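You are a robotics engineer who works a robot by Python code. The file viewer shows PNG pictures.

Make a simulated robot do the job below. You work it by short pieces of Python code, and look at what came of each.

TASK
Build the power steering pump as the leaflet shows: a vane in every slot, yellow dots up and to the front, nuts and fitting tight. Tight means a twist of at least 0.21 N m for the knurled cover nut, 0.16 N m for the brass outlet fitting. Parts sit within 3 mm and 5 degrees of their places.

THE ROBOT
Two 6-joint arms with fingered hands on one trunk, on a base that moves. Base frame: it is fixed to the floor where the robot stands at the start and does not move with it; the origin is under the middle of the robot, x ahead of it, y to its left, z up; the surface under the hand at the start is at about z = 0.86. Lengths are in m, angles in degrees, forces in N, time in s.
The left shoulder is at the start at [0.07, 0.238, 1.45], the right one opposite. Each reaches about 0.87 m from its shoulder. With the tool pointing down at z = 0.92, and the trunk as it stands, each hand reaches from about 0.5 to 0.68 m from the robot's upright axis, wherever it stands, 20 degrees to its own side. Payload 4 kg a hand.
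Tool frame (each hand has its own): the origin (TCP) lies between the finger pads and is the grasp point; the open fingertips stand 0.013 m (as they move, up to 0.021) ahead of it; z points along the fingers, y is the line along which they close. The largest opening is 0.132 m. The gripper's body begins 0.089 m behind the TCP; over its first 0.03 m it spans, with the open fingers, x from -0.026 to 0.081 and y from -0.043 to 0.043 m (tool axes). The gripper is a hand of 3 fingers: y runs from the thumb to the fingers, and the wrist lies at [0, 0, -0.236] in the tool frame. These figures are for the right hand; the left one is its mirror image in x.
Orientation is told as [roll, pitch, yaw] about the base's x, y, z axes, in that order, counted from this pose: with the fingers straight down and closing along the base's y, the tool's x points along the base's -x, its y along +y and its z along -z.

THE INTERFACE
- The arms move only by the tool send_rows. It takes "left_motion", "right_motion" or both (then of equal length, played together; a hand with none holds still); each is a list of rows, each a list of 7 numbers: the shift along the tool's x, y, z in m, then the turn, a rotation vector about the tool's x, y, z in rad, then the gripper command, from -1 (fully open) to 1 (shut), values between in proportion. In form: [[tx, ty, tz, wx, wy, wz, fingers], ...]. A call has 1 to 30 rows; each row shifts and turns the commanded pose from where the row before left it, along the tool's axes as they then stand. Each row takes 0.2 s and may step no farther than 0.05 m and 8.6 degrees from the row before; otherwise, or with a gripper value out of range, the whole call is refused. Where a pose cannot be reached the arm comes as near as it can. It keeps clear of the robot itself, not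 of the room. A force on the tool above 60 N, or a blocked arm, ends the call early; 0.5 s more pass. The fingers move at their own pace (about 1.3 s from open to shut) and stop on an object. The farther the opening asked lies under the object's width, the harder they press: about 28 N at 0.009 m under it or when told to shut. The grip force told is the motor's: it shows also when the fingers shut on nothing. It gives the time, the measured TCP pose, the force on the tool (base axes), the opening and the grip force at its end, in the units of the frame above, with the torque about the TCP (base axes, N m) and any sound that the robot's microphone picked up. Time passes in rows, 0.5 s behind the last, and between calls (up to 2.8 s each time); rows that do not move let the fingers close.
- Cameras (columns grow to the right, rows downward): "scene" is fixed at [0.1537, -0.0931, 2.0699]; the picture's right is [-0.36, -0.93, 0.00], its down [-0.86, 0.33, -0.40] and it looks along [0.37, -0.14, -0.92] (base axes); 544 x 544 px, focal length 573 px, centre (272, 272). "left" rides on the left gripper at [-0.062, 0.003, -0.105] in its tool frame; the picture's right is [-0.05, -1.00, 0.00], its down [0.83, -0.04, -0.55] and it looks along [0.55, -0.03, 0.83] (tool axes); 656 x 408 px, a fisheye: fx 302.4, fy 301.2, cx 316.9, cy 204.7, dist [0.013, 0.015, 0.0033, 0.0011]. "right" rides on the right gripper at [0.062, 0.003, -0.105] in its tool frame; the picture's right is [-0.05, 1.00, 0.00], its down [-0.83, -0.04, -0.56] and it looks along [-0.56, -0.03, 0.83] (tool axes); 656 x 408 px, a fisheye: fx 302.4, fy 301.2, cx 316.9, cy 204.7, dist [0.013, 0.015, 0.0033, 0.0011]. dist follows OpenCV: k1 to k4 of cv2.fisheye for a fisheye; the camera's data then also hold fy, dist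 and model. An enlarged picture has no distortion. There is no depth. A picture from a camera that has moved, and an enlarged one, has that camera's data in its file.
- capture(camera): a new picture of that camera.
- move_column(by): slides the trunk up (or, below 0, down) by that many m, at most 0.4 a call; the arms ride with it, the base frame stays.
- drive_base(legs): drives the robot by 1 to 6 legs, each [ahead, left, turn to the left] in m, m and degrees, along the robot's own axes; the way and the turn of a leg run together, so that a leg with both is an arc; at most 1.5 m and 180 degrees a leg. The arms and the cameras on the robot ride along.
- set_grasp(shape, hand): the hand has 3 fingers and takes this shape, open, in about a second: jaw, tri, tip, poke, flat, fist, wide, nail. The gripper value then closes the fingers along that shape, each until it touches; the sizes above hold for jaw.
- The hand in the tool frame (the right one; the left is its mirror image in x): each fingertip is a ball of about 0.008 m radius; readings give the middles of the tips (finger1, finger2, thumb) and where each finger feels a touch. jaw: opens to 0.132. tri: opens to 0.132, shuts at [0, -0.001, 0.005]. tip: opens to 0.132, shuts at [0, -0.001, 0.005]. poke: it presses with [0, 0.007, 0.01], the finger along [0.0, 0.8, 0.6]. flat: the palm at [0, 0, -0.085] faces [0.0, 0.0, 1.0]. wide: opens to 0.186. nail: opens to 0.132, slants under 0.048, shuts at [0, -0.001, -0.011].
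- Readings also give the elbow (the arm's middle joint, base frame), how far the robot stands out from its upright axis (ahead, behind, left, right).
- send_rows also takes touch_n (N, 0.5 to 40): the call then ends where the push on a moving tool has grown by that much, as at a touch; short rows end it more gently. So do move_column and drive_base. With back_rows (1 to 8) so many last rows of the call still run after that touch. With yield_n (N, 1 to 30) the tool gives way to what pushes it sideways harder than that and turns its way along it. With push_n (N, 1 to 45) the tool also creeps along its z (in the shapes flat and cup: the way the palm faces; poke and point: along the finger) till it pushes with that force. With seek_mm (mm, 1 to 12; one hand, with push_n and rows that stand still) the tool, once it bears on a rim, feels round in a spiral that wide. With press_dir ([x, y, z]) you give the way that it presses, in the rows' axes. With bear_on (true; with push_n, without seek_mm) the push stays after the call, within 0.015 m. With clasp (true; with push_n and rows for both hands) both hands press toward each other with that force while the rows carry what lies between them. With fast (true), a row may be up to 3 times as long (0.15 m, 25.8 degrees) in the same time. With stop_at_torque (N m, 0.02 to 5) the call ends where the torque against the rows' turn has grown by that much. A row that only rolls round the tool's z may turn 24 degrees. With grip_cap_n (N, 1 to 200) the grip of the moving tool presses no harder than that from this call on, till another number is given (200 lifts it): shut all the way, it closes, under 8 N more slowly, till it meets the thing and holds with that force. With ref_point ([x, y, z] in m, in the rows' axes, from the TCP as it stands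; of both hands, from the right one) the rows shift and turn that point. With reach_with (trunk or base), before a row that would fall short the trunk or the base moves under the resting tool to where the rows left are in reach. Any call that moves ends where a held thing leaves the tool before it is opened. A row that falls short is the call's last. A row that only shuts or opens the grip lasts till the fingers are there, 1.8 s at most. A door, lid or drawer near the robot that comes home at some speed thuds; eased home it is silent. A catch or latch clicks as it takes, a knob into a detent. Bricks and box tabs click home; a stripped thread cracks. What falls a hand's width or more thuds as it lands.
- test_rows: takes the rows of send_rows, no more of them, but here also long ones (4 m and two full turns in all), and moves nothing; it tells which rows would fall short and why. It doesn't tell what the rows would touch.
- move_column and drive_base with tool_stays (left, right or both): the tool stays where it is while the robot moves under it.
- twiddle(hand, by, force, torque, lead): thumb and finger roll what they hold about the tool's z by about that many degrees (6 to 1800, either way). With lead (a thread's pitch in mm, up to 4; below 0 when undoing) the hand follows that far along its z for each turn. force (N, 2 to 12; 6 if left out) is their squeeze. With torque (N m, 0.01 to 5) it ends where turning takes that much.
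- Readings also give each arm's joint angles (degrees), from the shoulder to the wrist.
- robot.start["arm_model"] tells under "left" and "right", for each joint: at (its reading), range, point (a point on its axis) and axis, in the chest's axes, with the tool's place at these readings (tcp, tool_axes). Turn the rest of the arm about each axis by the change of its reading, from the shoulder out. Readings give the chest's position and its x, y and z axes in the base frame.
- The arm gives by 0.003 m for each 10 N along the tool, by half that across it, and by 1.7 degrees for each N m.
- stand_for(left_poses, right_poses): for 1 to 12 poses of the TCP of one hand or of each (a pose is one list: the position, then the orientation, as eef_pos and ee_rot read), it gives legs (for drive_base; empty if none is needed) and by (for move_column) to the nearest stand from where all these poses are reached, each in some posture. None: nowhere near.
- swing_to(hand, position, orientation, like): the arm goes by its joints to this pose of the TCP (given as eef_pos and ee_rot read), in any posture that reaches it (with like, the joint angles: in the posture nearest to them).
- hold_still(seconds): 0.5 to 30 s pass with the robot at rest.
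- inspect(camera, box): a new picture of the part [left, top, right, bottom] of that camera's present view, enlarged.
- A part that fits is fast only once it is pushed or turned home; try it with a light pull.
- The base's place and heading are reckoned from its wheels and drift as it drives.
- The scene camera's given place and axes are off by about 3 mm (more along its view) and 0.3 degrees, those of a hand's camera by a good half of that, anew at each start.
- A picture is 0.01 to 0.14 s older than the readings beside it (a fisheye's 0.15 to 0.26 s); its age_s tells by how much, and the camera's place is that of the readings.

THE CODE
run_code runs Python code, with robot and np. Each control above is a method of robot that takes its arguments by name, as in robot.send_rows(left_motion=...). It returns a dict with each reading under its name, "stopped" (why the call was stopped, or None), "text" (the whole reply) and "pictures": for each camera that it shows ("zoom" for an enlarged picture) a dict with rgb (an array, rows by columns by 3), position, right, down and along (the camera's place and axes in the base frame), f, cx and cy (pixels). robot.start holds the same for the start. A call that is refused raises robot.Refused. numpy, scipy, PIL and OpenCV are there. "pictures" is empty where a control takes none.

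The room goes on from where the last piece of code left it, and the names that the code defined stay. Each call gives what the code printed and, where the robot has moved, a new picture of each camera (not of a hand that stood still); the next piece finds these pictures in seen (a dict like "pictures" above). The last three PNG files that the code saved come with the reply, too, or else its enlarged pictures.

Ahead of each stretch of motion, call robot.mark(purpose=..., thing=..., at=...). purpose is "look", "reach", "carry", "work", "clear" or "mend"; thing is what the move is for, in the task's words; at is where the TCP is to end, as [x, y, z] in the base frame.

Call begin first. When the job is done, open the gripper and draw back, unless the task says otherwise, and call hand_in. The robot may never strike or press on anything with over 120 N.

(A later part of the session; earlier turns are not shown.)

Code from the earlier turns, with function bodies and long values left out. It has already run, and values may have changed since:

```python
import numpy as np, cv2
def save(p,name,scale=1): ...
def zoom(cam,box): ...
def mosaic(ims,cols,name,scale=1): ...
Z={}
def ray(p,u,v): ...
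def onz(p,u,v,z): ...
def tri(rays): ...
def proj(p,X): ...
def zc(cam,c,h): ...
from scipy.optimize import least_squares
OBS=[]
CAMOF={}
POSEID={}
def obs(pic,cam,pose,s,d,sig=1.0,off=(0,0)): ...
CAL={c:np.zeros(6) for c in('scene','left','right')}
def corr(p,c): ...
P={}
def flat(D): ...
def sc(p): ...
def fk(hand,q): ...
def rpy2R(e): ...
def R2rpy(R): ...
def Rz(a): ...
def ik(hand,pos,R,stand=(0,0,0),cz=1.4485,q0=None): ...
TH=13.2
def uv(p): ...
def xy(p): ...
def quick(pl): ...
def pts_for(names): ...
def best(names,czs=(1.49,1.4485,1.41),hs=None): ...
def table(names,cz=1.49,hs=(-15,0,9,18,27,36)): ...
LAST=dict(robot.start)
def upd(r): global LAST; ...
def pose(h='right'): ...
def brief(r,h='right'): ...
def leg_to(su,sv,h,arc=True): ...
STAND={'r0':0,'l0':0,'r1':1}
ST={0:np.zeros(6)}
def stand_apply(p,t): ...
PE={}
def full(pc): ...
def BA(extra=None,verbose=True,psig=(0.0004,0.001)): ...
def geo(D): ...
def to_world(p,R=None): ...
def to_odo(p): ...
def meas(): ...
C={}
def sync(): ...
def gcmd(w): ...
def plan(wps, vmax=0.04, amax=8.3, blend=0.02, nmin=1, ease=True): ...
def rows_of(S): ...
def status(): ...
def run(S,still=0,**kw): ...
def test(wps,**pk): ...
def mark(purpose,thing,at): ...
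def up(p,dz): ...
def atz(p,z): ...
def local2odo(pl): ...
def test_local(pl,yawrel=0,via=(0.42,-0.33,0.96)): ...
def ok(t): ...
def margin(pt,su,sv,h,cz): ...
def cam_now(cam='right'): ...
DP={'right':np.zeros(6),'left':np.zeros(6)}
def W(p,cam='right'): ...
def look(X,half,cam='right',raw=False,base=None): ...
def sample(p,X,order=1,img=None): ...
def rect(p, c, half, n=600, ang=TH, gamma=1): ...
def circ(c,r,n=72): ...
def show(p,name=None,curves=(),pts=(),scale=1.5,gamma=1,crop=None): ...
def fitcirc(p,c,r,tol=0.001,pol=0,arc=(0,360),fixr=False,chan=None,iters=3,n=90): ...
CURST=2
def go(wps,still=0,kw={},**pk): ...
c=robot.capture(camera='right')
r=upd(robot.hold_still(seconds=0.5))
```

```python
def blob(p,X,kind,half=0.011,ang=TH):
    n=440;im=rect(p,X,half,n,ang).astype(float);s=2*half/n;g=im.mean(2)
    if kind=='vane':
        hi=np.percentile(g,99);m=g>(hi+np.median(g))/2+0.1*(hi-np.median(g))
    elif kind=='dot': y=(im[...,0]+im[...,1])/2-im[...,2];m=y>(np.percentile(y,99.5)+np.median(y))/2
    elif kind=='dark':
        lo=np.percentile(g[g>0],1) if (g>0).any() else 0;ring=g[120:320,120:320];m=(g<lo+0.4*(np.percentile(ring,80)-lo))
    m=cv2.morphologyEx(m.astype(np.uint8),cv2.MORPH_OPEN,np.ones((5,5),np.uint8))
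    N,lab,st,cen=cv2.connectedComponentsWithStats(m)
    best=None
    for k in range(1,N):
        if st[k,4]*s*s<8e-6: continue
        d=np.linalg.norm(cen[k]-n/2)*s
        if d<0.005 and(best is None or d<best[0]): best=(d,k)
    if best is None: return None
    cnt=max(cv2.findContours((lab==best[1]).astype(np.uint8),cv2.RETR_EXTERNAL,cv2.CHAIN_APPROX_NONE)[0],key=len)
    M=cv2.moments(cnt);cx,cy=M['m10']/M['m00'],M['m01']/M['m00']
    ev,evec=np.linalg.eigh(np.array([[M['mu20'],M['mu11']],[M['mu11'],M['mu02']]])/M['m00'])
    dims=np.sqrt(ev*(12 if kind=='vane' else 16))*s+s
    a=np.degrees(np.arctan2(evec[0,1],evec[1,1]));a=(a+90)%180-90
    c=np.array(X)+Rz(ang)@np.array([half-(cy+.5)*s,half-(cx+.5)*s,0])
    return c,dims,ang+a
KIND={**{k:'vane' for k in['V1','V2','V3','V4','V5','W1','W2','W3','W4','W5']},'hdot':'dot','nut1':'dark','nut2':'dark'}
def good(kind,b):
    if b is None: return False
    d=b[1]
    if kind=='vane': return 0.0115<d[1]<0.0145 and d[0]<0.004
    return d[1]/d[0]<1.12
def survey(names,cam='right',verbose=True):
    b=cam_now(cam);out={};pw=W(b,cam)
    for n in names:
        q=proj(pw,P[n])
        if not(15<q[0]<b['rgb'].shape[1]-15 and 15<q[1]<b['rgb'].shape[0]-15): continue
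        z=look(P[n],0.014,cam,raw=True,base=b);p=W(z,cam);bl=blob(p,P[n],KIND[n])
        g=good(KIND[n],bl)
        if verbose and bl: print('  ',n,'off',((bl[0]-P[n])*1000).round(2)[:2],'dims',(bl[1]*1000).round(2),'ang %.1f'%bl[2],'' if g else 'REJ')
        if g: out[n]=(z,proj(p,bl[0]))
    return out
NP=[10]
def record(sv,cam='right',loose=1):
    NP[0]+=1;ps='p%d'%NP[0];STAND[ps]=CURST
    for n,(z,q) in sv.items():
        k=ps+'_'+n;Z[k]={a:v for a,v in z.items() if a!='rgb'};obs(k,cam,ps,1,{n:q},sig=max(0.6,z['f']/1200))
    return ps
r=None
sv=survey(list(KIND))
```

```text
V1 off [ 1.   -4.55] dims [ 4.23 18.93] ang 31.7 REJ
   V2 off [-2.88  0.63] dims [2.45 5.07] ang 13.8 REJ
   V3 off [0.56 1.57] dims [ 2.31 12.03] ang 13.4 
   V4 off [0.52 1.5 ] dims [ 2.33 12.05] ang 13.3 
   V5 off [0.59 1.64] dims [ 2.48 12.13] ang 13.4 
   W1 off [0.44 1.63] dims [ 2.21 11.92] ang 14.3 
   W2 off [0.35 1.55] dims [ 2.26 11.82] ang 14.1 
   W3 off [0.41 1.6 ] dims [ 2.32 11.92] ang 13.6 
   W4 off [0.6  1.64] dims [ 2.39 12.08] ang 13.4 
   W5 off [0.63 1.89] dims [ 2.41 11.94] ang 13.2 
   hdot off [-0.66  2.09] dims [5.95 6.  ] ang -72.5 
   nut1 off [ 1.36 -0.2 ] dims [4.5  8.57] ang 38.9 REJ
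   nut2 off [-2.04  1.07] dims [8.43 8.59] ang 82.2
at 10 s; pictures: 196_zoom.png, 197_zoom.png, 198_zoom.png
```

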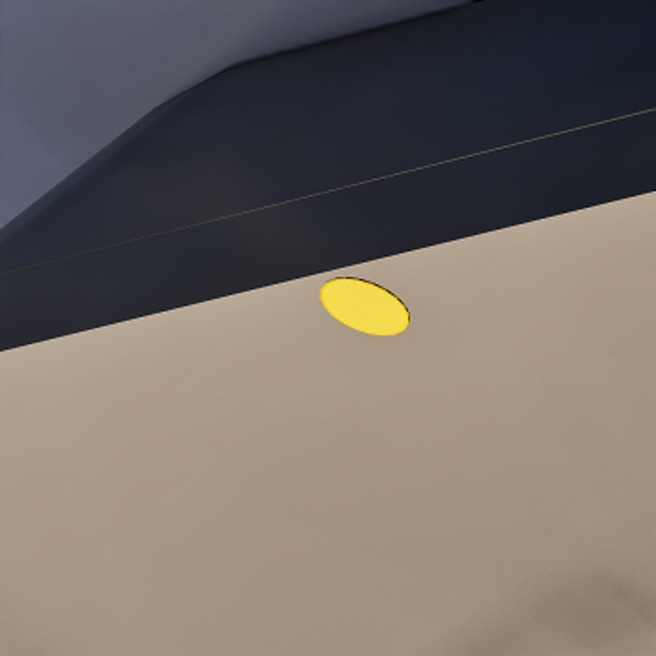

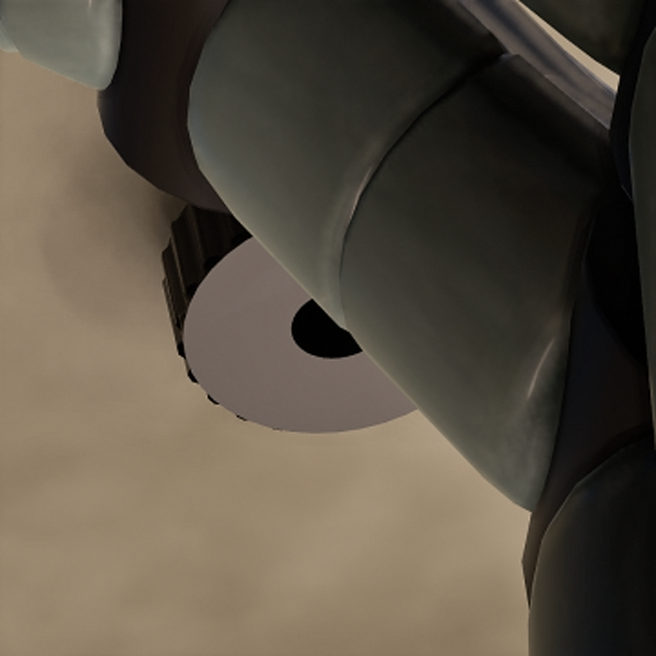

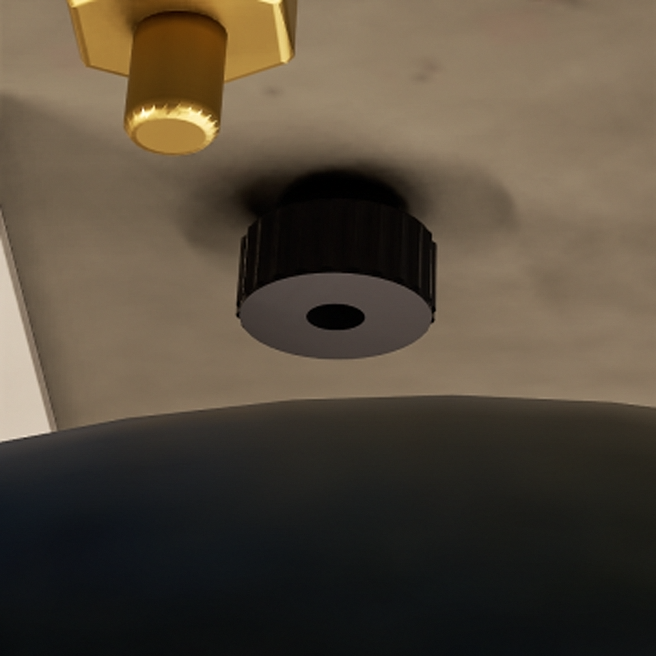

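```python
ps=record(sv)
obs('r3_a2','right',ps,2,dict(pinB=(650,515),pinA=(859,1177)),sig=1.5)
LOOSE={'r1':2.,'r2':5.}
import inspect as _i
def BA(extra=None,verbose=True,psig=(0.0005,0.0012)):
    names=sorted({o[1] for o in OBS})
    names=[n for n in names if len({POSEID[o[0]] for o in OBS if o[1]==n})>=2]
    ob=[o for o in OBS if o[1] in names]
    poses=sorted({POSEID[o[0]] for o in ob}-{'s'});stands=sorted({STAND[p] for p in poses}-{0})
    X0=[P[n] if n in P else tri([ray(full(o[0]),o[2],o[3]) for o in ob if o[1]==n])[0] for n in names]
    cams=['scene','left','right']
    x0=np.concatenate([CAL[c] for c in cams]+[PE.get(p,np.zeros(6)) for p in poses]+[ST.get(s,np.zeros(6)) for s in stands]+X0)
    # group by pose+camera pose (all zooms of a pose share axes): use normalised coordinates
    grp={}
    for o in ob:
        z=Z[o[0]];key=(POSEID[o[0]],CAMOF[o[0]])
        g=grp.setdefault(key,dict(p=dict(position=z['position'],right=z['right'],down=z['down'],along=z['along'],f=1.,cx=0.,cy=0.),i=[],uv=[],s=[]))
        g['i'].append(names.index(o[1]));g['uv'].append([(o[2]-z['cx'])/z['f'],(o[3]-z['cy'])/z['f']]);g['s'].append(o[4]/z['f'])
    for g in grp.values():
        for k in('uv','s'): g[k]=np.array(g[k])
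    n1=18+6*len(poses);n0=n1+6*len(stands)
    psg=np.concatenate([np.array([psig[0]]*3+[psig[1]]*3)*LOOSE.get(p,1) for p in poses])
    def res(x,split=False):
        X=x[n0:].reshape(-1,3);out=[]
        for (ps,cm),g in grp.items():
            c=x[6*cams.index(cm):][:6].copy()
            if ps!='s': c=c+x[18+6*poses.index(ps):][:6]
            p=corr(g['p'],c)
            if ps!='s' and STAND[ps]: p=stand_apply(p,x[n1+6*stands.index(STAND[ps]):][:6])
            out.append(((proj(p,X[g['i']])-g['uv'])/g['s'][:,None]).ravel())
        if split: return out
        out=[np.sign(o)*np.sqrt(8*(np.sqrt(1+o*o/4)-1)) for o in out]
        out.append(x[:6]/np.array([.003,.003,.006,.004,.004,.004]))
        out.append(x[6:18]/np.tile([.0012,.0012,.0015,.0025,.0025,.0025],2))
        out.append(x[18:n1]/psg)
        out.append(x[n1:n0]/np.tile([.03,.03,.0003,.0005,.0005,.05],len(stands)))
        if extra: out.append(np.array(extra(dict(zip(names,X)))))
        return np.concatenate(out)
    s=least_squares(res,x0,x_scale=0.001,max_nfev=15)
    for k,c in enumerate(cams): CAL[c]=s.x[6*k:6*k+6]
    PE.update({p:s.x[18+6*k:24+6*k] for k,p in enumerate(poses)})
    ST.update({p:s.x[n1+6*k:n1+6+6*k] for k,p in enumerate(stands)})
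    P.update(dict(zip(names,s.x[n0:].reshape(-1,3))))
    cov=np.linalg.inv(s.jac.T@s.jac); sd=np.sqrt(np.diag(cov))
    if verbose:
        for k,c in enumerate(cams): print(c,(CAL[c]*1000).round(2),'sd',(sd[6*k:6*k+6]*1000).round(2))
        for p in poses: print(p,(PE[p]*1000).round(2))
        for p in stands: print('stand',p,(ST[p]*1000).round(2))
        for (k,g),r_ in zip(grp.items(),res(s.x,True)):
            e=np.linalg.norm(r_.reshape(-1,2),axis=1); print(k[0],'%.2f'%np.sqrt((e**2).mean()),[(names[i],round(v,1)) for i,v in zip(g['i'],e) if v>2.2],end='; ')
        print()
    return s,dict(zip(names,sd[n0:].reshape(-1,3)))
def geo2(D):
    o=geo(D);d=lambda a,b:np.linalg.norm(D[a]-D[b])
    return o+[(d('V1','V5')-.136)/.0002,(d('W1','W5')-.136)/.0002,(d('studL','studR')-.124)/.0002]
s,SD=BA(geo2)
DP['right']=PE[ps]
for k in ['shaft','holeL','holeR','studL','valve','hdot','bNL','pinA','pinB','V1','W1','V5','W5','rNR','nut1']: print(k,P[k],((uv(P[k])-uv(P['shaft']))*1000).round(2))
# tool frame from camera (nominal mounting)
pc=cam_now();pt,Rt=pose()
Rc=np.stack([pc['right'],pc['down'],pc['along']],1);print('mount',Rt.T@(pc['position']-pt),Rt.T@Rc)
MC_t=Rt.T@(pc['position']-pt);U,_,Vt=np.linalg.svd(Rt.T@Rc);MC_R=U@Vt
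def toolcam(z,c=None):
    q=dict(z);q['position']=MC_t.copy();q['right'],q['down'],q['along']=MC_R.T
    return corr(q,CAL['right'] if c is None else c)
def ball(p,c,r):
    d=np.array(c)-p['position'];d/=np.linalg.norm(d);a=np.cross(d,[0,1,0.]);a/=np.linalg.norm(a);b=np.cross(d,a);t=np.linspace(0,2*np.pi,73)
    return np.array(c)+r*(np.outer(np.cos(t),a)+np.outer(np.sin(t),b))
tc=toolcam(Z['r3_a2'],np.zeros(6))
show(tc,'a.png',[ball(tc,c,.008) for c in([.012,.0133,.005],[-.012,.0133,.005],[0,-.0135,.0042])],scale=2);
```

```text
scene [ 2.04 -0.17 -0.32 -2.04  4.75 -1.05] sd [2.03 2.08 1.84 1.75 1.72 1.61]
left [-0.64 -0.13  0.35  0.37 -0.1   1.81] sd [0.96 1.01 1.08 1.81 1.54 1.67]
right [-0.26 -0.17 -0.62 -3.23  1.38  0.19] sd [0.94 0.97 1.1  1.36 1.43 1.59]
l0 [-0.11 -0.02  0.04  0.09 -0.02  0.42]
p11 [ 0.   -0.12  0.18 -0.62 -0.47 -0.32]
r0 [-0.06  0.13 -0.15 -0.22  0.5   0.21]
r1 [-0.62 -0.01 -0.46  0.16  1.1   0.52]
r2 [ 4.14 -1.09  0.43  1.38  0.37  0.72]
stand 1 [ 2.34  4.2   0.02  0.05  0.05 10.51]
stand 2 [ 1.38  6.46 -0.08 -0.14 -0.14 12.16]
s 0.66 []; r0 0.69 []; l0 0.57 []; r1 0.64 []; r2 0.58 []; p11 0.29 []; 
shaft [ 0.4611 -0.2044  0.9263] [0. 0. 0.]
holeL [ 0.4533 -0.1707  0.9061] [  0.12  34.56 -20.25]
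holeR [ 0.4688 -0.238   0.9061] [ -0.13 -34.56 -20.2 ]
studL [ 0.4468 -0.144   0.977 ] [-0.06 62.01 50.68]
valve [ 0.4863 -0.3139  0.9318] [  -0.41 -112.35    5.49]
hdot [ 0.412  -0.2159  0.9063] [-50.36   0.   -20.07]
bNL [ 0.3671 -0.1206  0.8686] [-72.34 103.   -57.76]
pinA [ 0.3897 -0.032   0.9066] [-30.13 184.17 -19.69]
pinB [ 0.3508 -0.0411  0.9068] [-70.09 184.12 -19.57]
V1 [0.3808 0.0049 0.8855] [-30.37 222.1  -40.84]
W1 [ 0.3419 -0.0042  0.8855] [-70.27 222.11 -40.85]
V5 [0.3497 0.1373 0.8855] [-30.39 358.08 -40.83]
W5 [0.3108 0.1282 0.8855] [-70.32 358.06 -40.83]
rNR [ 0.3383 -0.0663  0.871 ] [-88.03 162.46 -55.31]
nut1 [0.4506 0.012  0.8735] [ 39.25 213.01 -52.88]
mount [ 0.0622  0.004  -0.1047] [[-0.0524 -0.8305 -0.5546]
 [ 0.9986 -0.0434 -0.0293]
 [ 0.0002 -0.5554  0.8316]]
at 10 s; pictures: a.png
```

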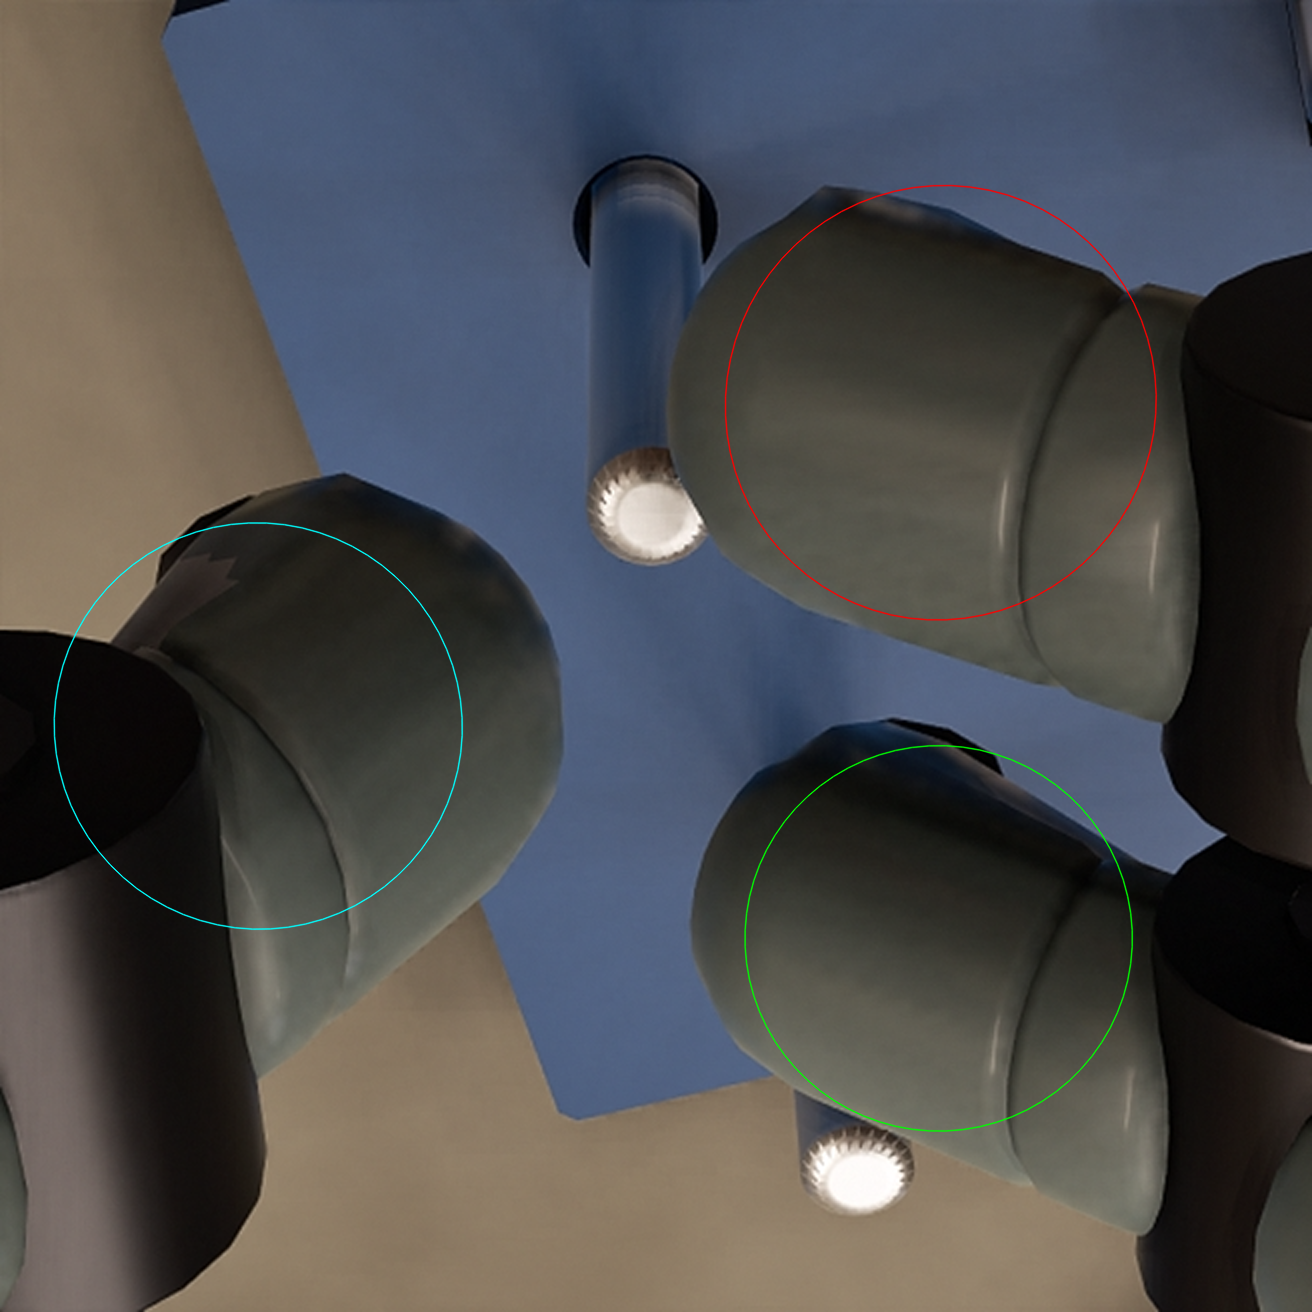

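```python
def settle(t=0.5):
    r=upd(robot.hold_still(seconds=t));brief(r);print('   tips',r['right_fingertips']);status();return r
r=settle()
z=zoom('right',[260,120,380,240]);tc=toolcam(z,np.zeros(6))
show(tc,'a.png',[ball(tc,c,.008) for c in r['right_fingertips']],scale=2);
```

```text
t 10.8 stop: None | pos [0.3487, -0.0483, 0.9334] rot [0.1, 0.4, -0.5] F [0.0, 1.0, 0.2] T [-0.01, -0.02, -0.01] w 0.0096 gf 0.1 q [-7.5, -2.0, 0.0, 103.7, -1.8, -96.3, -49.0]
   tips [[0.0123, 0.0133, 0.0058], [-0.0114, 0.0134, 0.0047], [-0.0002, -0.0131, 0.0038]]
   world [ 0.3482 -0.0431  0.9333] rot [0.09 0.39 0.2 ] meas-cmd mm [ 0.63 -2.29 -0.86] dyaw 0.20
at 11 s; pictures: scene, a.png
```

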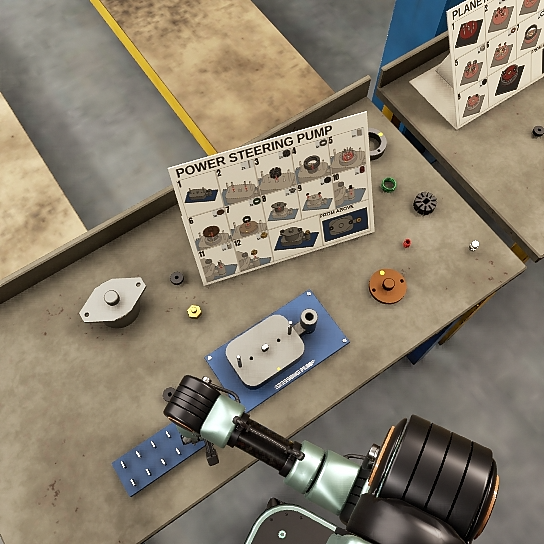

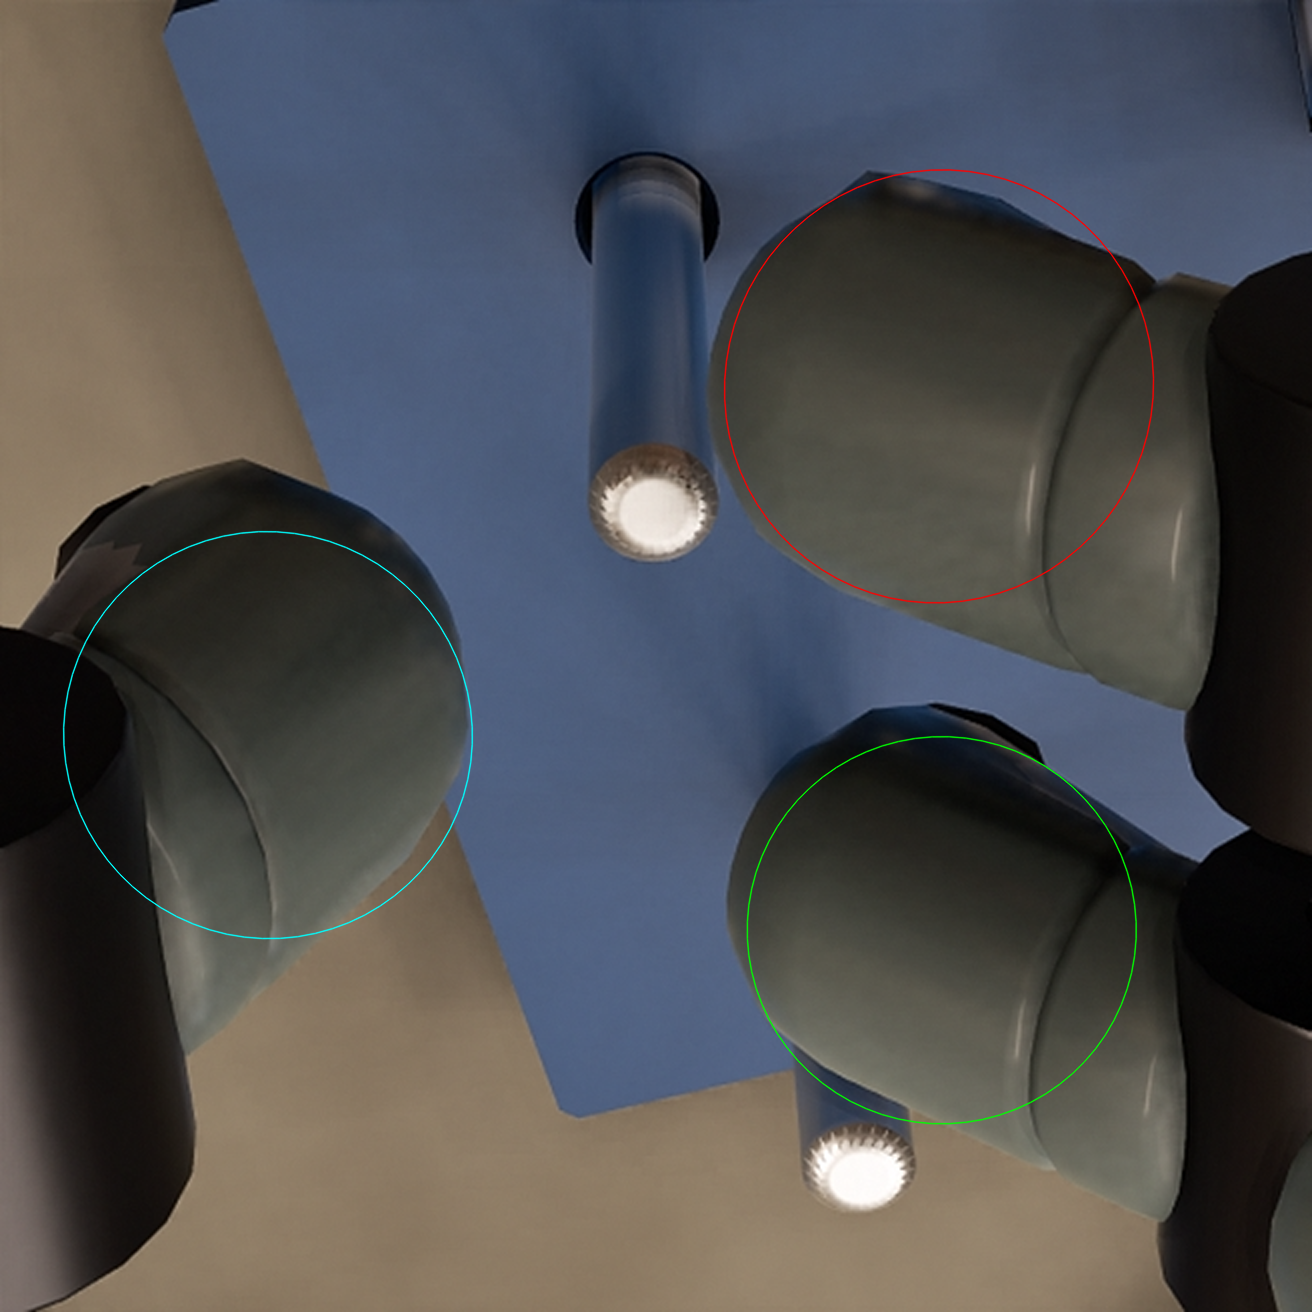

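```python
TOOLCAL=CAL['right']+np.array([0.00015,0.00085,0,0,0,0])
def locate(names,extra=None,verbose=True):
    DP['right']=np.zeros(6)
    sv=survey(names,verbose=False)
    if extra: sv.update(extra)
    def f(x):
        o=[x/np.array([.001]*3+[.0015]*3)]
        for n,(z,q) in sv.items():
            p=stand_apply(corr(z,CAL['right']+x),ST[CURST]);e=(proj(p,P[n])-q)/max(0.6,z['f']/1200);o.append(np.sign(e)*np.sqrt(8*(np.sqrt(1+e*e/4)-1)))
        return np.concatenate(o)
    s=least_squares(f,np.zeros(6),x_scale=.001);DP['right']=s.x
    if verbose: print('   locate',list(sv),'DP',(s.x*1000).round(2),'res',np.abs(s.fun[6:]).max().round(1) if sv else None)
    return sv
def vtool(verbose=True):
    p=W(cam_now());t=toolcam(p,TOOLCAL)
    Rw=np.stack([p['right'],p['down'],p['along']],1);Rt=np.stack([t['right'],t['down'],t['along']],1)
    R=Rw@Rt.T;pos=p['position']-R@t['position']
    if verbose: print('   vision tool',pos,R2rpy(R).round(2),'vis-cmd mm',((pos-C['p'])*1000).round(2))
    return pos,R
def vsync():
    pos,R=vtool();C['p']=pos;C['yaw']+=(R2rpy(R)[2]-C['yaw']+180)%360-180;return pos,R
VN=[k for k in KIND if KIND[k]=='vane']
sv=locate(VN+['hdot']);pos,R=vsync()
print('pin in tool',R.T@(P['pinB']-pos)*1000)
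tg=P['pinB']-R@np.array([0.006,0,-0.002])
mark('reach','pin',tg)
go([(tg,None,None)],vmax=0.012,still=2)
sv=locate(VN+['hdot']);pos,R=vtool();print('pin in tool',R.T@(P['pinB']-pos)*1000)
z=zoom('right',[260,100,380,220]);tc=toolcam(z,TOOLCAL)
show(tc,'a.png',[ball(tc,c,.008) for c in LAST['right_fingertips']]+[circ([.006,0,-.002],.002),[[.006,0,-.002],[.006,0,.033]]],scale=2);
```

```text
locate ['V3', 'V4', 'V5', 'W1', 'W2', 'W3', 'W4', 'W5', 'hdot'] DP [-0.11  0.11  0.26 -0.15 -0.33 -0.56] res 0.4
   vision tool [ 0.3478 -0.0434  0.9326] [0.05 0.38 0.22] vis-cmd mm [ 0.17 -2.57 -1.56]
pin in tool [-3.1887  2.1949 25.8037]
t 12.0 stop: None | pos [0.358, -0.0443, 0.9064] rot [0.1, 0.4, -0.5] F [-0.2, 0.4, 0.1] T [-0.02, -0.01, 0.03] w 0.0096 gf 0.1 q [-5.8, -1.2, 0.0, 97.1, -0.9, -91.3, -48.6]
    right joints allow a turn about the tool's z of: [220.0, -120.0]
   world [ 0.3575 -0.039   0.9063] rot [0.09 0.39 0.2 ] meas-cmd mm [0.72 2.13 1.57] dyaw -0.02
   locate ['V3', 'V4', 'V5', 'W2', 'W3', 'W4', 'W5', 'hdot'] DP [ 0.41  0.4  -0.09  0.12  0.35  0.26] res 1.0
   vision tool [ 0.3569 -0.0397  0.9053] [0.06 0.38 0.21] vis-cmd mm [0.13 1.37 0.6 ]
pin in tool [ 6.1326 -1.372  -1.4007]
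at 12 s; pictures: scene, right, a.png
```

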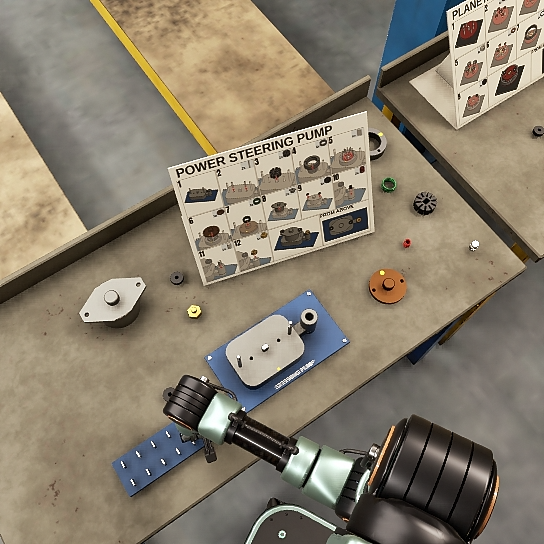

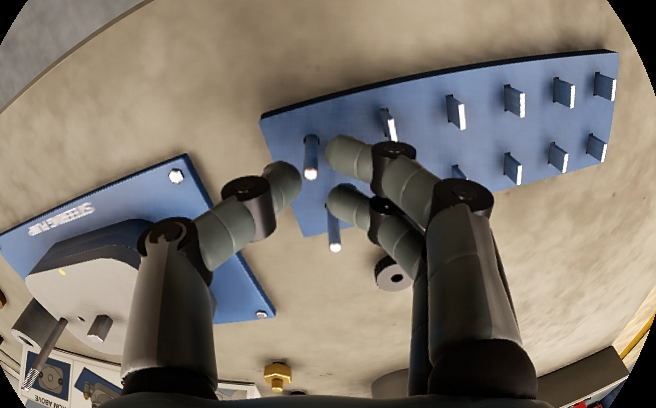

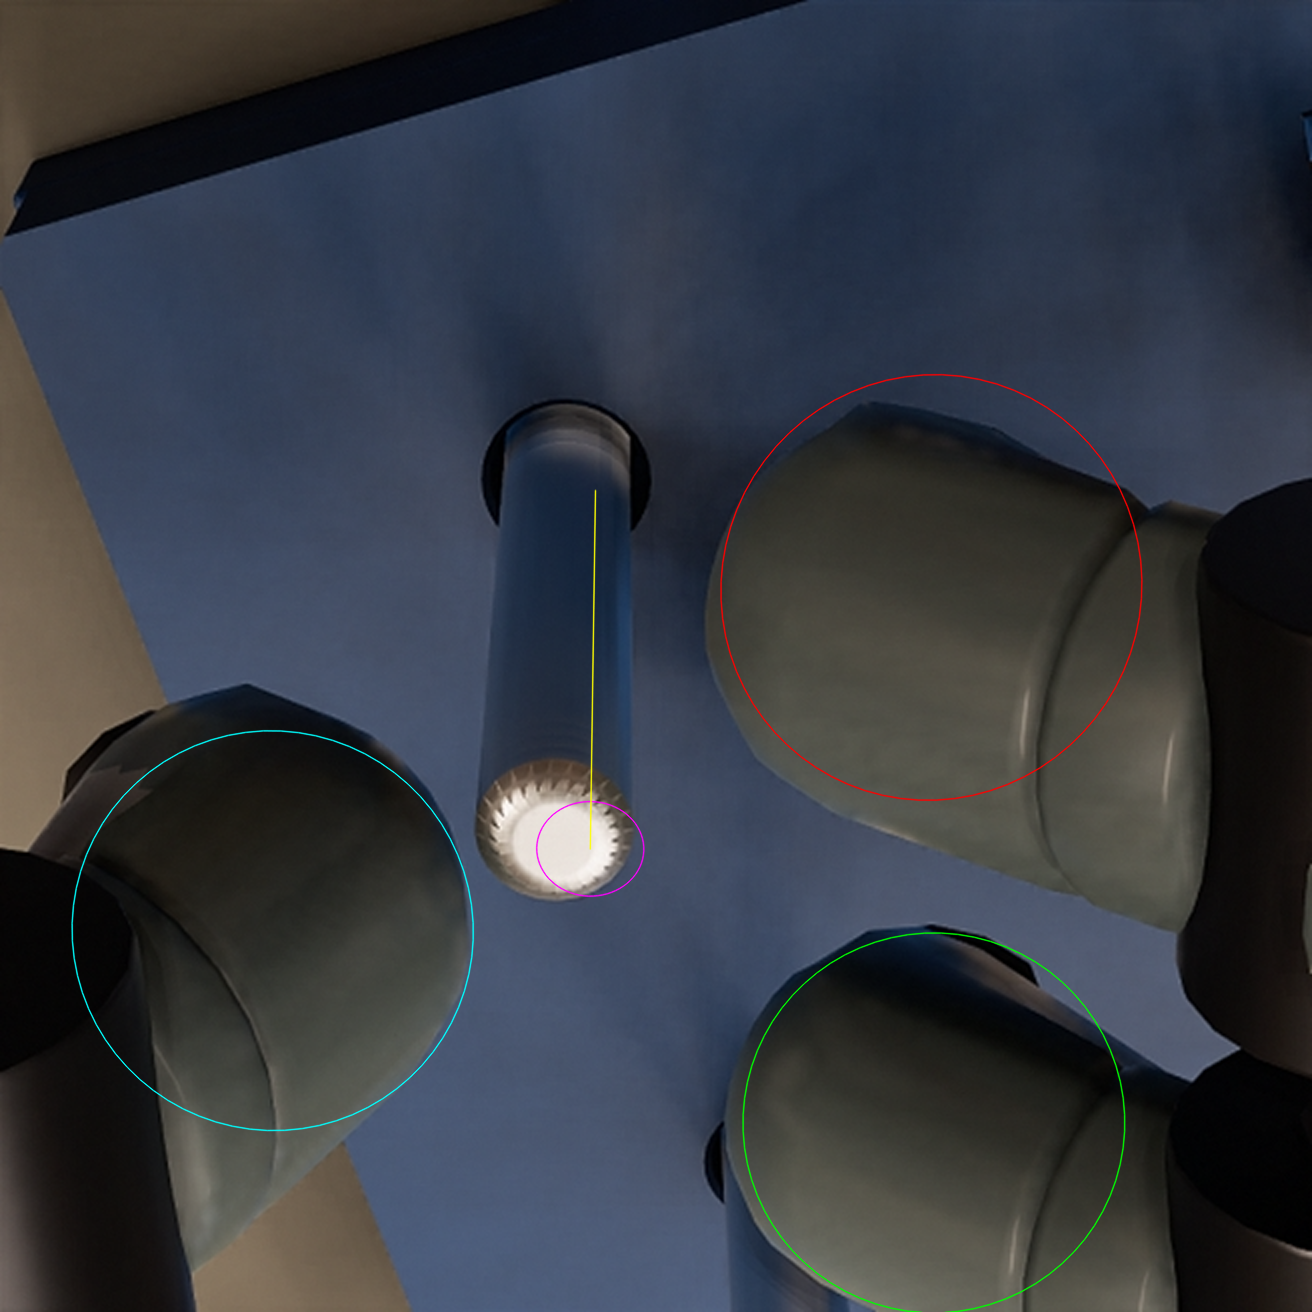

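```python
LOG=[]
def run(S,still=0,**kw):
    S=np.array(list(S)+[S[-1]]*still)
    for k in range(0,len(S),30):
        part=S[k:k+30];rows=rows_of(part);before=dict(LAST)
        r=upd(robot.send_rows(right_motion=rows,**kw))
        LOG.append(dict(rows=rows,before=before,after=dict(LAST),kw=kw,stopped=r['stopped']))
        C['p']=part[-1][:3].copy();C['yaw']=part[-1][3];C['w']=part[-1][4]
        brief(r)
        if r['stopped'] or 'out of reach' in r['text']: sync();break
    status();return r
def here(dp=(0,0,0),w=None,dyaw=0): return np.r_[C['p']+np.array(dp,float),C['yaw']+dyaw,C['w'] if w is None else w]
pos,R=vsync()
d=R@np.array([0.0001,-0.0013,0])
r=run([here(d),here(d,0.0)],still=2,grip_cap_n=7);print(r['text'])
z=zoom('right',[260,100,380,220]);tc=toolcam(z,TOOLCAL)
show(tc,'a.png',[ball(tc,c,.008) for c in LAST['right_fingertips']]+[circ([.006,0,-.002],.002),[[.006,0,-.002],[.006,0,.033]]],scale=2);
```

```text
vision tool [ 0.3569 -0.0397  0.9053] [0.06 0.38 0.21] vis-cmd mm [0.13 1.37 0.6 ]
t 13.2 stop: None | pos [0.3582, -0.0451, 0.9065] rot [0.1, 0.4, -0.5] F [-0.3, 0.7, -0.4] T [-0.04, -0.01, 0.01] w 0.0002 gf 7.2 q [-6.0, -0.9, 0.0, 97.2, -0.7, -91.3, -48.6]
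    right_touch: [[0.0074, 0.0039, 0.0047], -, [0.0035, -0.0004, 0.0044]]
    right joints allow a turn about the tool's z of: [220.0, -120.0]
   world [ 0.3577 -0.0398  0.9064] rot [0.09 0.39 0.2 ] meas-cmd mm [0.89 1.26 1.07] dyaw -0.01
time_s: 13.2
left_eef_pos: [0.3162, 0.3781, 1.1561]
left_ee_rot: [0.0, 0.1, 41.1]
left_ft_force: [0.0, -0.3, 0.0]
left_mean force: [-0.01, 0.02, 0.06]
left_torque: [-0.01, 0.0, -0.01]
left_grip_width: 0.1319
left_gripper_force: 0.0
left_shape: jaw
left_fingertips: [[-0.0115, 0.0744, 0.0052], [0.0122, 0.0746, 0.0055], [0.0, -0.0754, 0.0046]]
left_joint angles: [49.6, -14.0, 0.0, 60.5, -9.6, -110.7, 97.4]
left_elbow: [0.0557, 0.2131, 1.3098]
right_eef_pos: [0.3582, -0.0451, 0.9065]
right_ee_rot: [0.1, 0.4, -0.5]
right_ft_force: [-0.3, 0.7, -0.4]
right_mean force: [-0.36, 0.01, 0.26]
right_torque: [-0.04, -0.01, 0.01]
right_grip_width: 0.0002
right_gripper_force: 7.2
right_shape: tip
right_fingertips: [[0.0115, 0.0087, 0.0049], [-0.0114, 0.0044, 0.0044], [-0.0001, -0.0059, 0.0034]]
right_touch: [[0.0074, 0.0039, 0.0047], -, [0.0035, -0.0004, 0.0044]]
right_joint angles: [-6.0, -0.9, 0.0, 97.2, -0.7, -91.3, -48.6]
right_elbow: [0.1197, -0.2528, 1.1681]
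right joints allow a turn about the tool's z of: [220.0, -120.0]
trunk travel left (down, up): [-0.935, 0.005]
robot x, y, heading: [-0.0875, -0.1242, 41.2]
stands out: [0.719, 0.262, 0.304, 0.294]
chest position: [-0.0796, -0.1218, 1.4877]
chest axes: [[0.755, 0.6558, -0.0026], [-0.6558, 0.755, 0.0004], [0.0022, 0.0014, 1.0]]
at 13 s; pictures: scene, right, a.png
```

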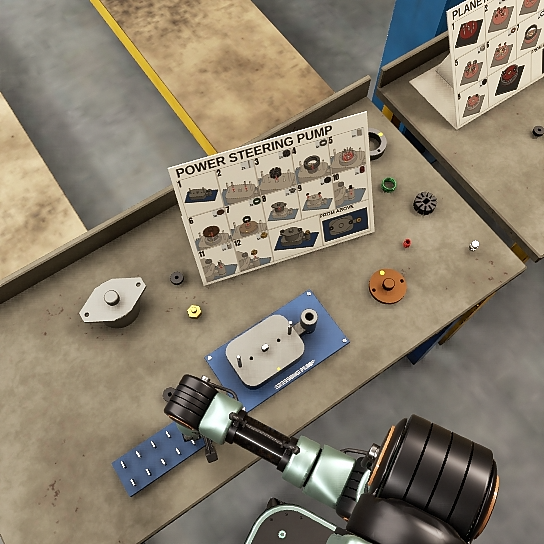

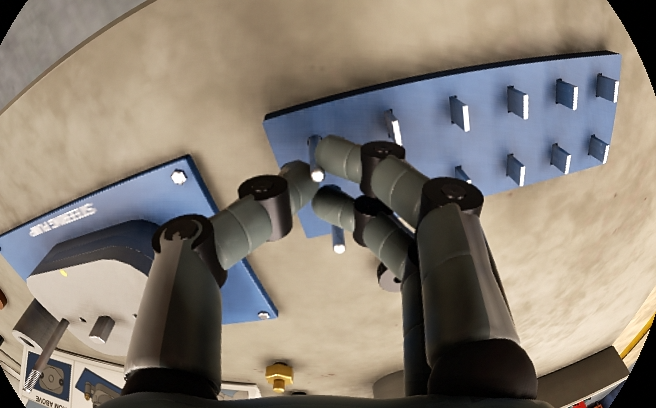

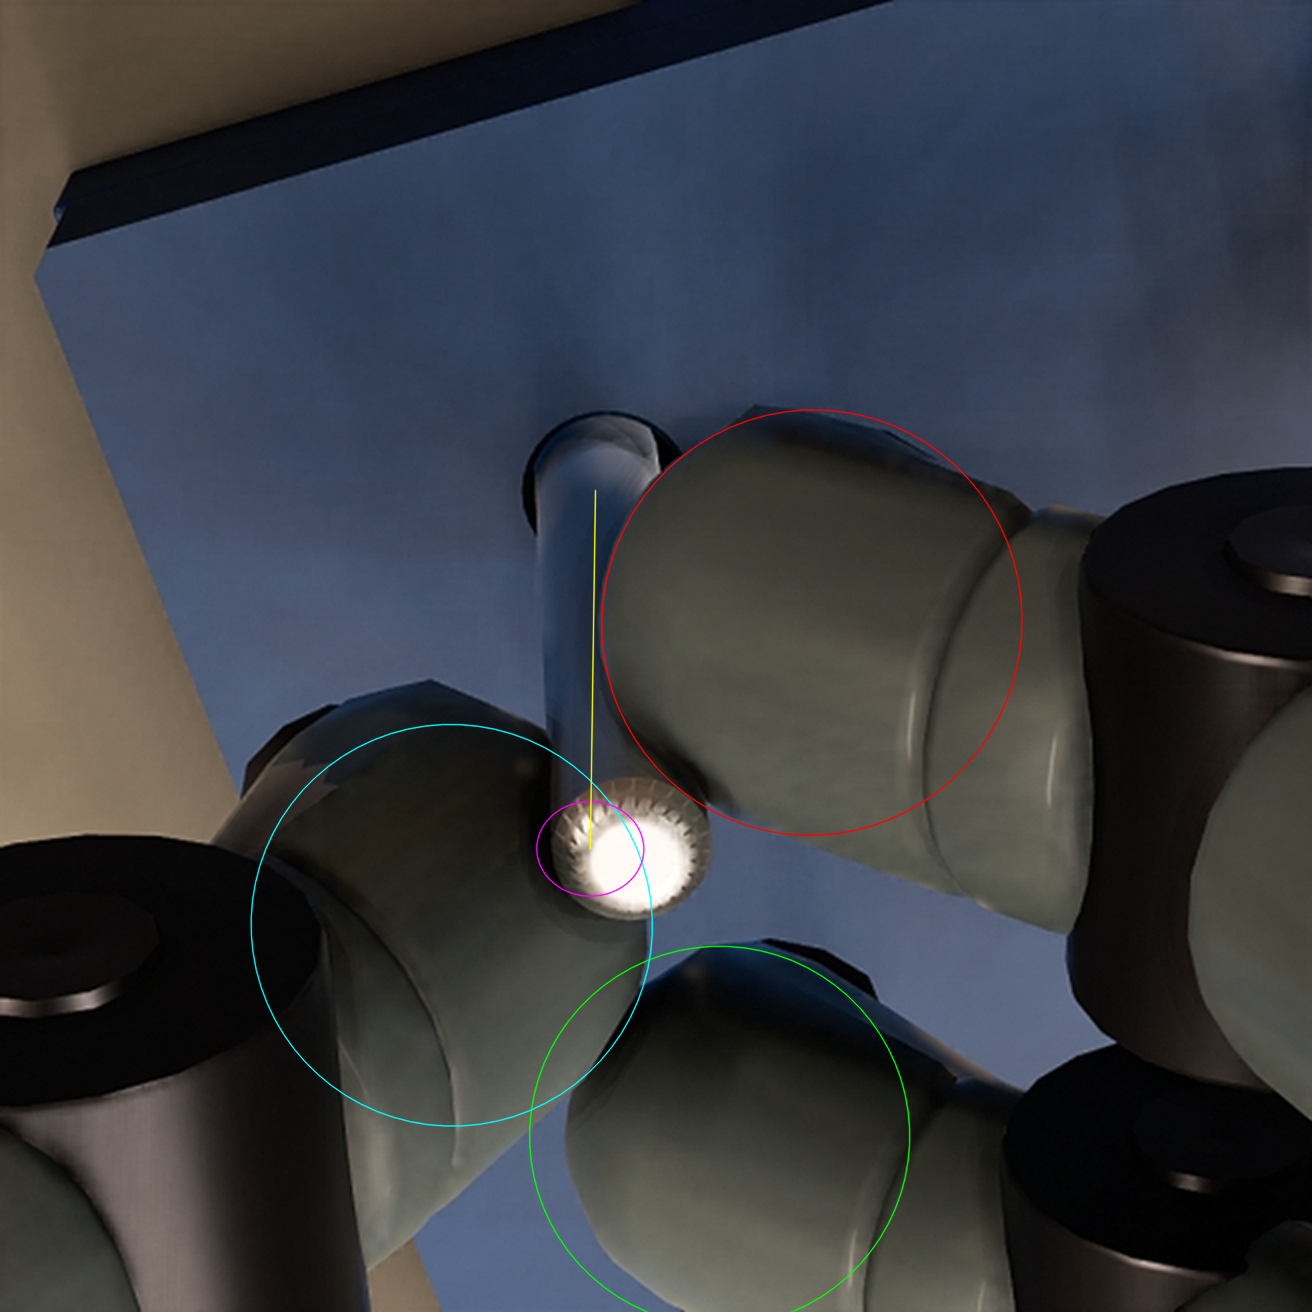

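```python
def HP(u,v,z): # pump frame (mm from shaft) -> world
    return np.r_[(P['shaft']+Rz(TH)@np.array([u/1000,v/1000,0]))[:2],z]
print('axis',np.degrees(np.arctan2(*(P['studL']-P['studR'])[[1,0]]))-90)
TH=float(np.degrees(np.arctan2(*(P['studL']-P['studR'])[[1,0]]))-90)
sv=locate(VN+['hdot']);pos,R=vsync();print('pin top (rack) in tool',R.T@(P['pinB']-pos)*1000)
Z['pinB_grip']=z
yaw=62;off=np.array([0.0055,0.0017,0])
hov=atz(P['holeR']-rpy2R([0,0,yaw])@off,0.960)
mark('carry','pin',up(hov,-0.028))
go([(up(C['p'],0.05),None,None),(HP(-50,70,0.985),30,None),(atz(hov,0.985),yaw,None),(hov,yaw,None)],still=2,vmax=0.035)
z=zoom('right',[255,90,385,220]);save(z,'a.png',2)
```

```text
axis 13.250640396038662
   locate ['V3', 'V4', 'V5', 'W2', 'W3', 'W4', 'W5', 'hdot'] DP [ 0.32  0.13 -0.31  0.08 -0.71  0.89] res 0.4
   vision tool [ 0.3565 -0.0416  0.9048] [0.05 0.4  0.22] vis-cmd mm [-0.35 -0.59 -0.47]
pin top (rack) in tool [ 5.6795  0.5197 -1.8751]
t 16.3 stop: None | pos [0.4708, -0.2406, 0.9593] rot [-0.1, 0.0, 60.9] F [-0.5, -0.5, 0.5] T [0.01, 0.0, 0.01] w 0.0002 gf 6.9 q [-17.6, 47.6, 0.0, 100.9, 45.5, -79.8, -101.8]
    right_touch: [[0.0084, 0.0029, 0.0043], -, [0.0028, -0.0013, 0.0034]]
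    right joints allow a turn about the tool's z of: [270.0, -70.0]
   world [ 0.4727 -0.2339  0.9592] rot [-0.11  0.   61.6 ] meas-cmd mm [-0.25  0.11 -0.77] dyaw -0.40
at 16 s; pictures: scene, right, a.png
```

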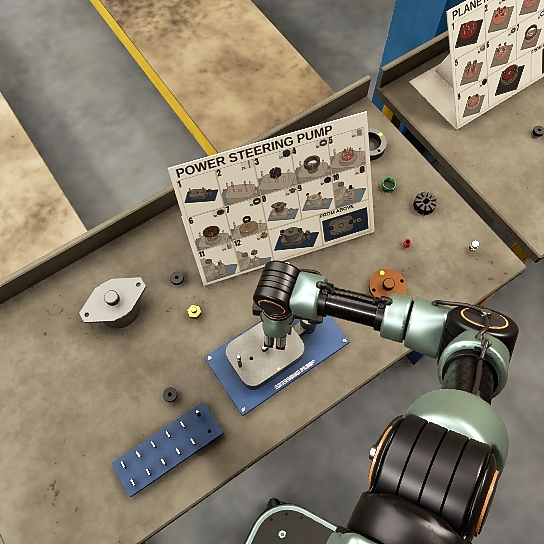

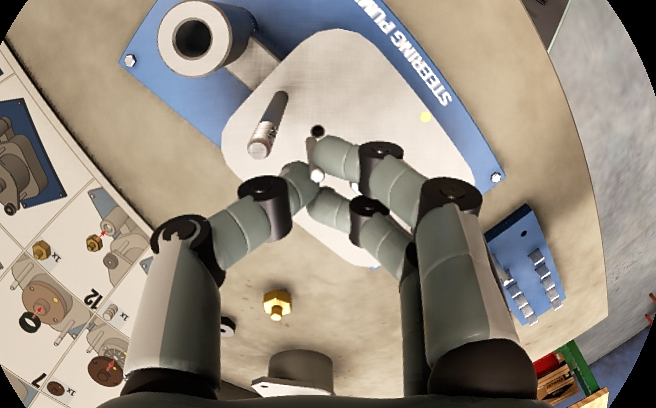

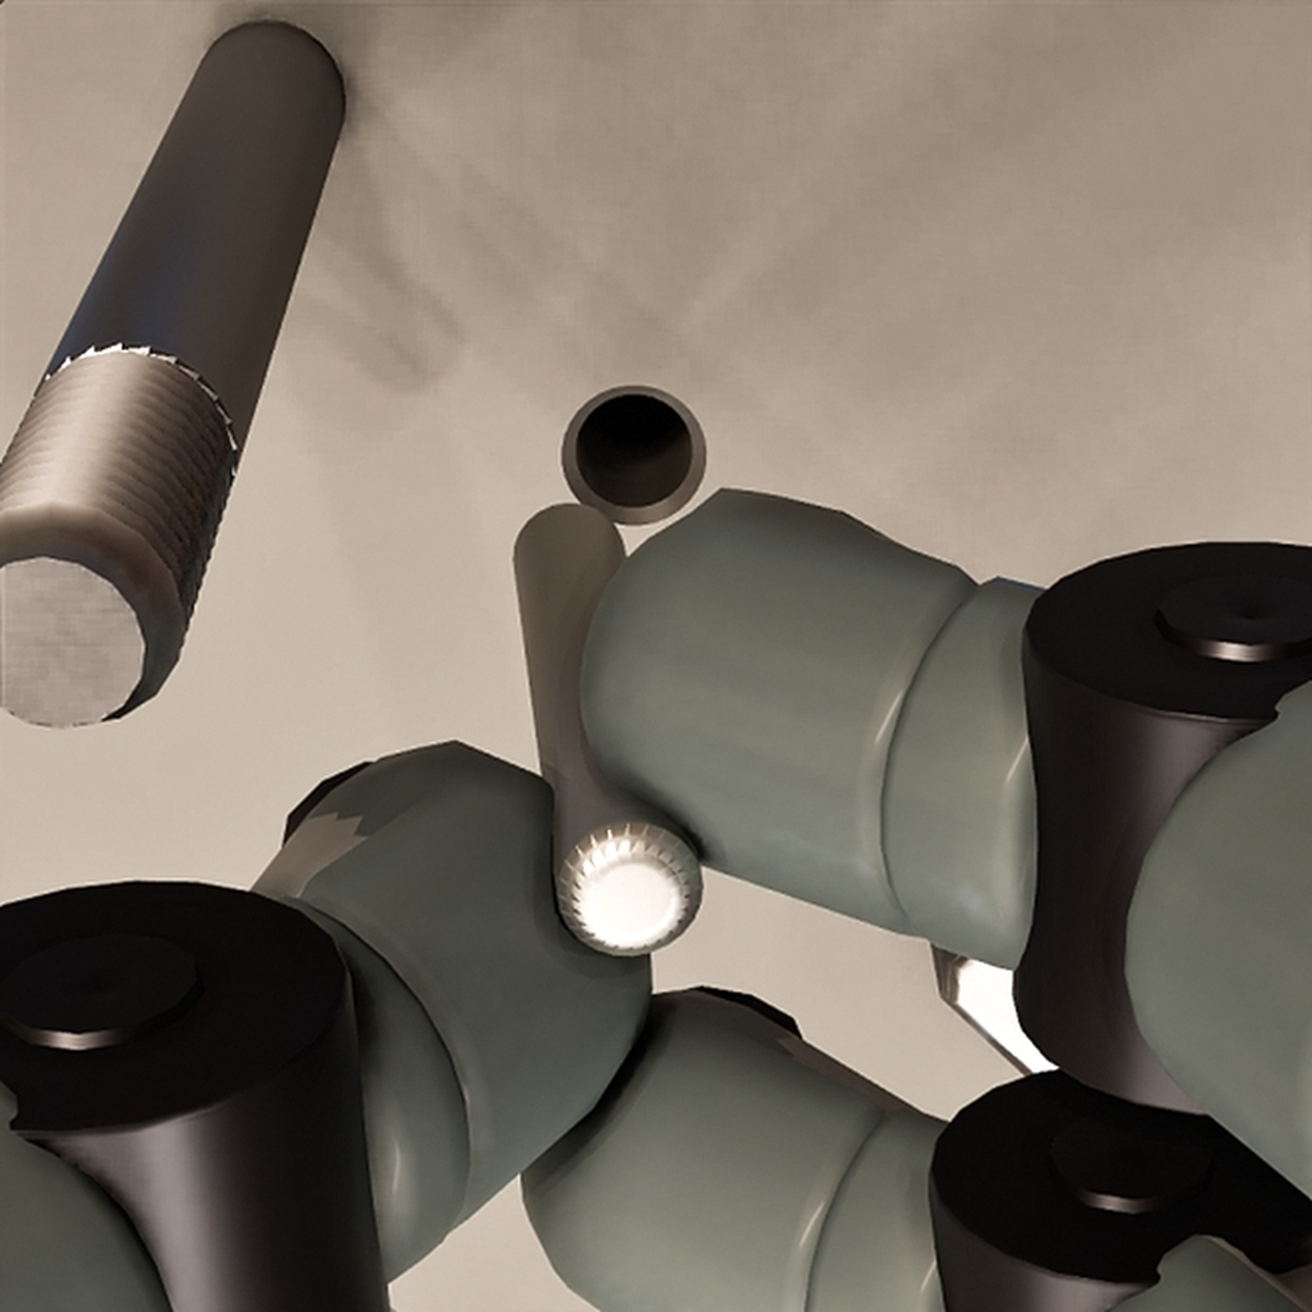

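```python
zr=z
hc=fitcirc(W(zr),P['holeR'],0.004,tol=0.0015,pol=1);print('hole',hc,(hc[0]-P['holeR'])*1000)
zl=look(atz(P['holeR'],0.935),0.035,'left');zs=look(atz(P['holeR'],0.935),0.045,'scene')
save(zl,'a.png',1.5);save(zs,'b.png',2);print(zl['f'],zs['f'])
```

```text
hole (array([ 0.4702, -0.2374,  0.9061]), np.float64(0.004124892274208716), 1.5669383619115913e-05, 0.9111111111111111) [1.3314 0.6239 0.    ]
2447.2 6926.9
at 16 s; pictures: a.png, b.png
```

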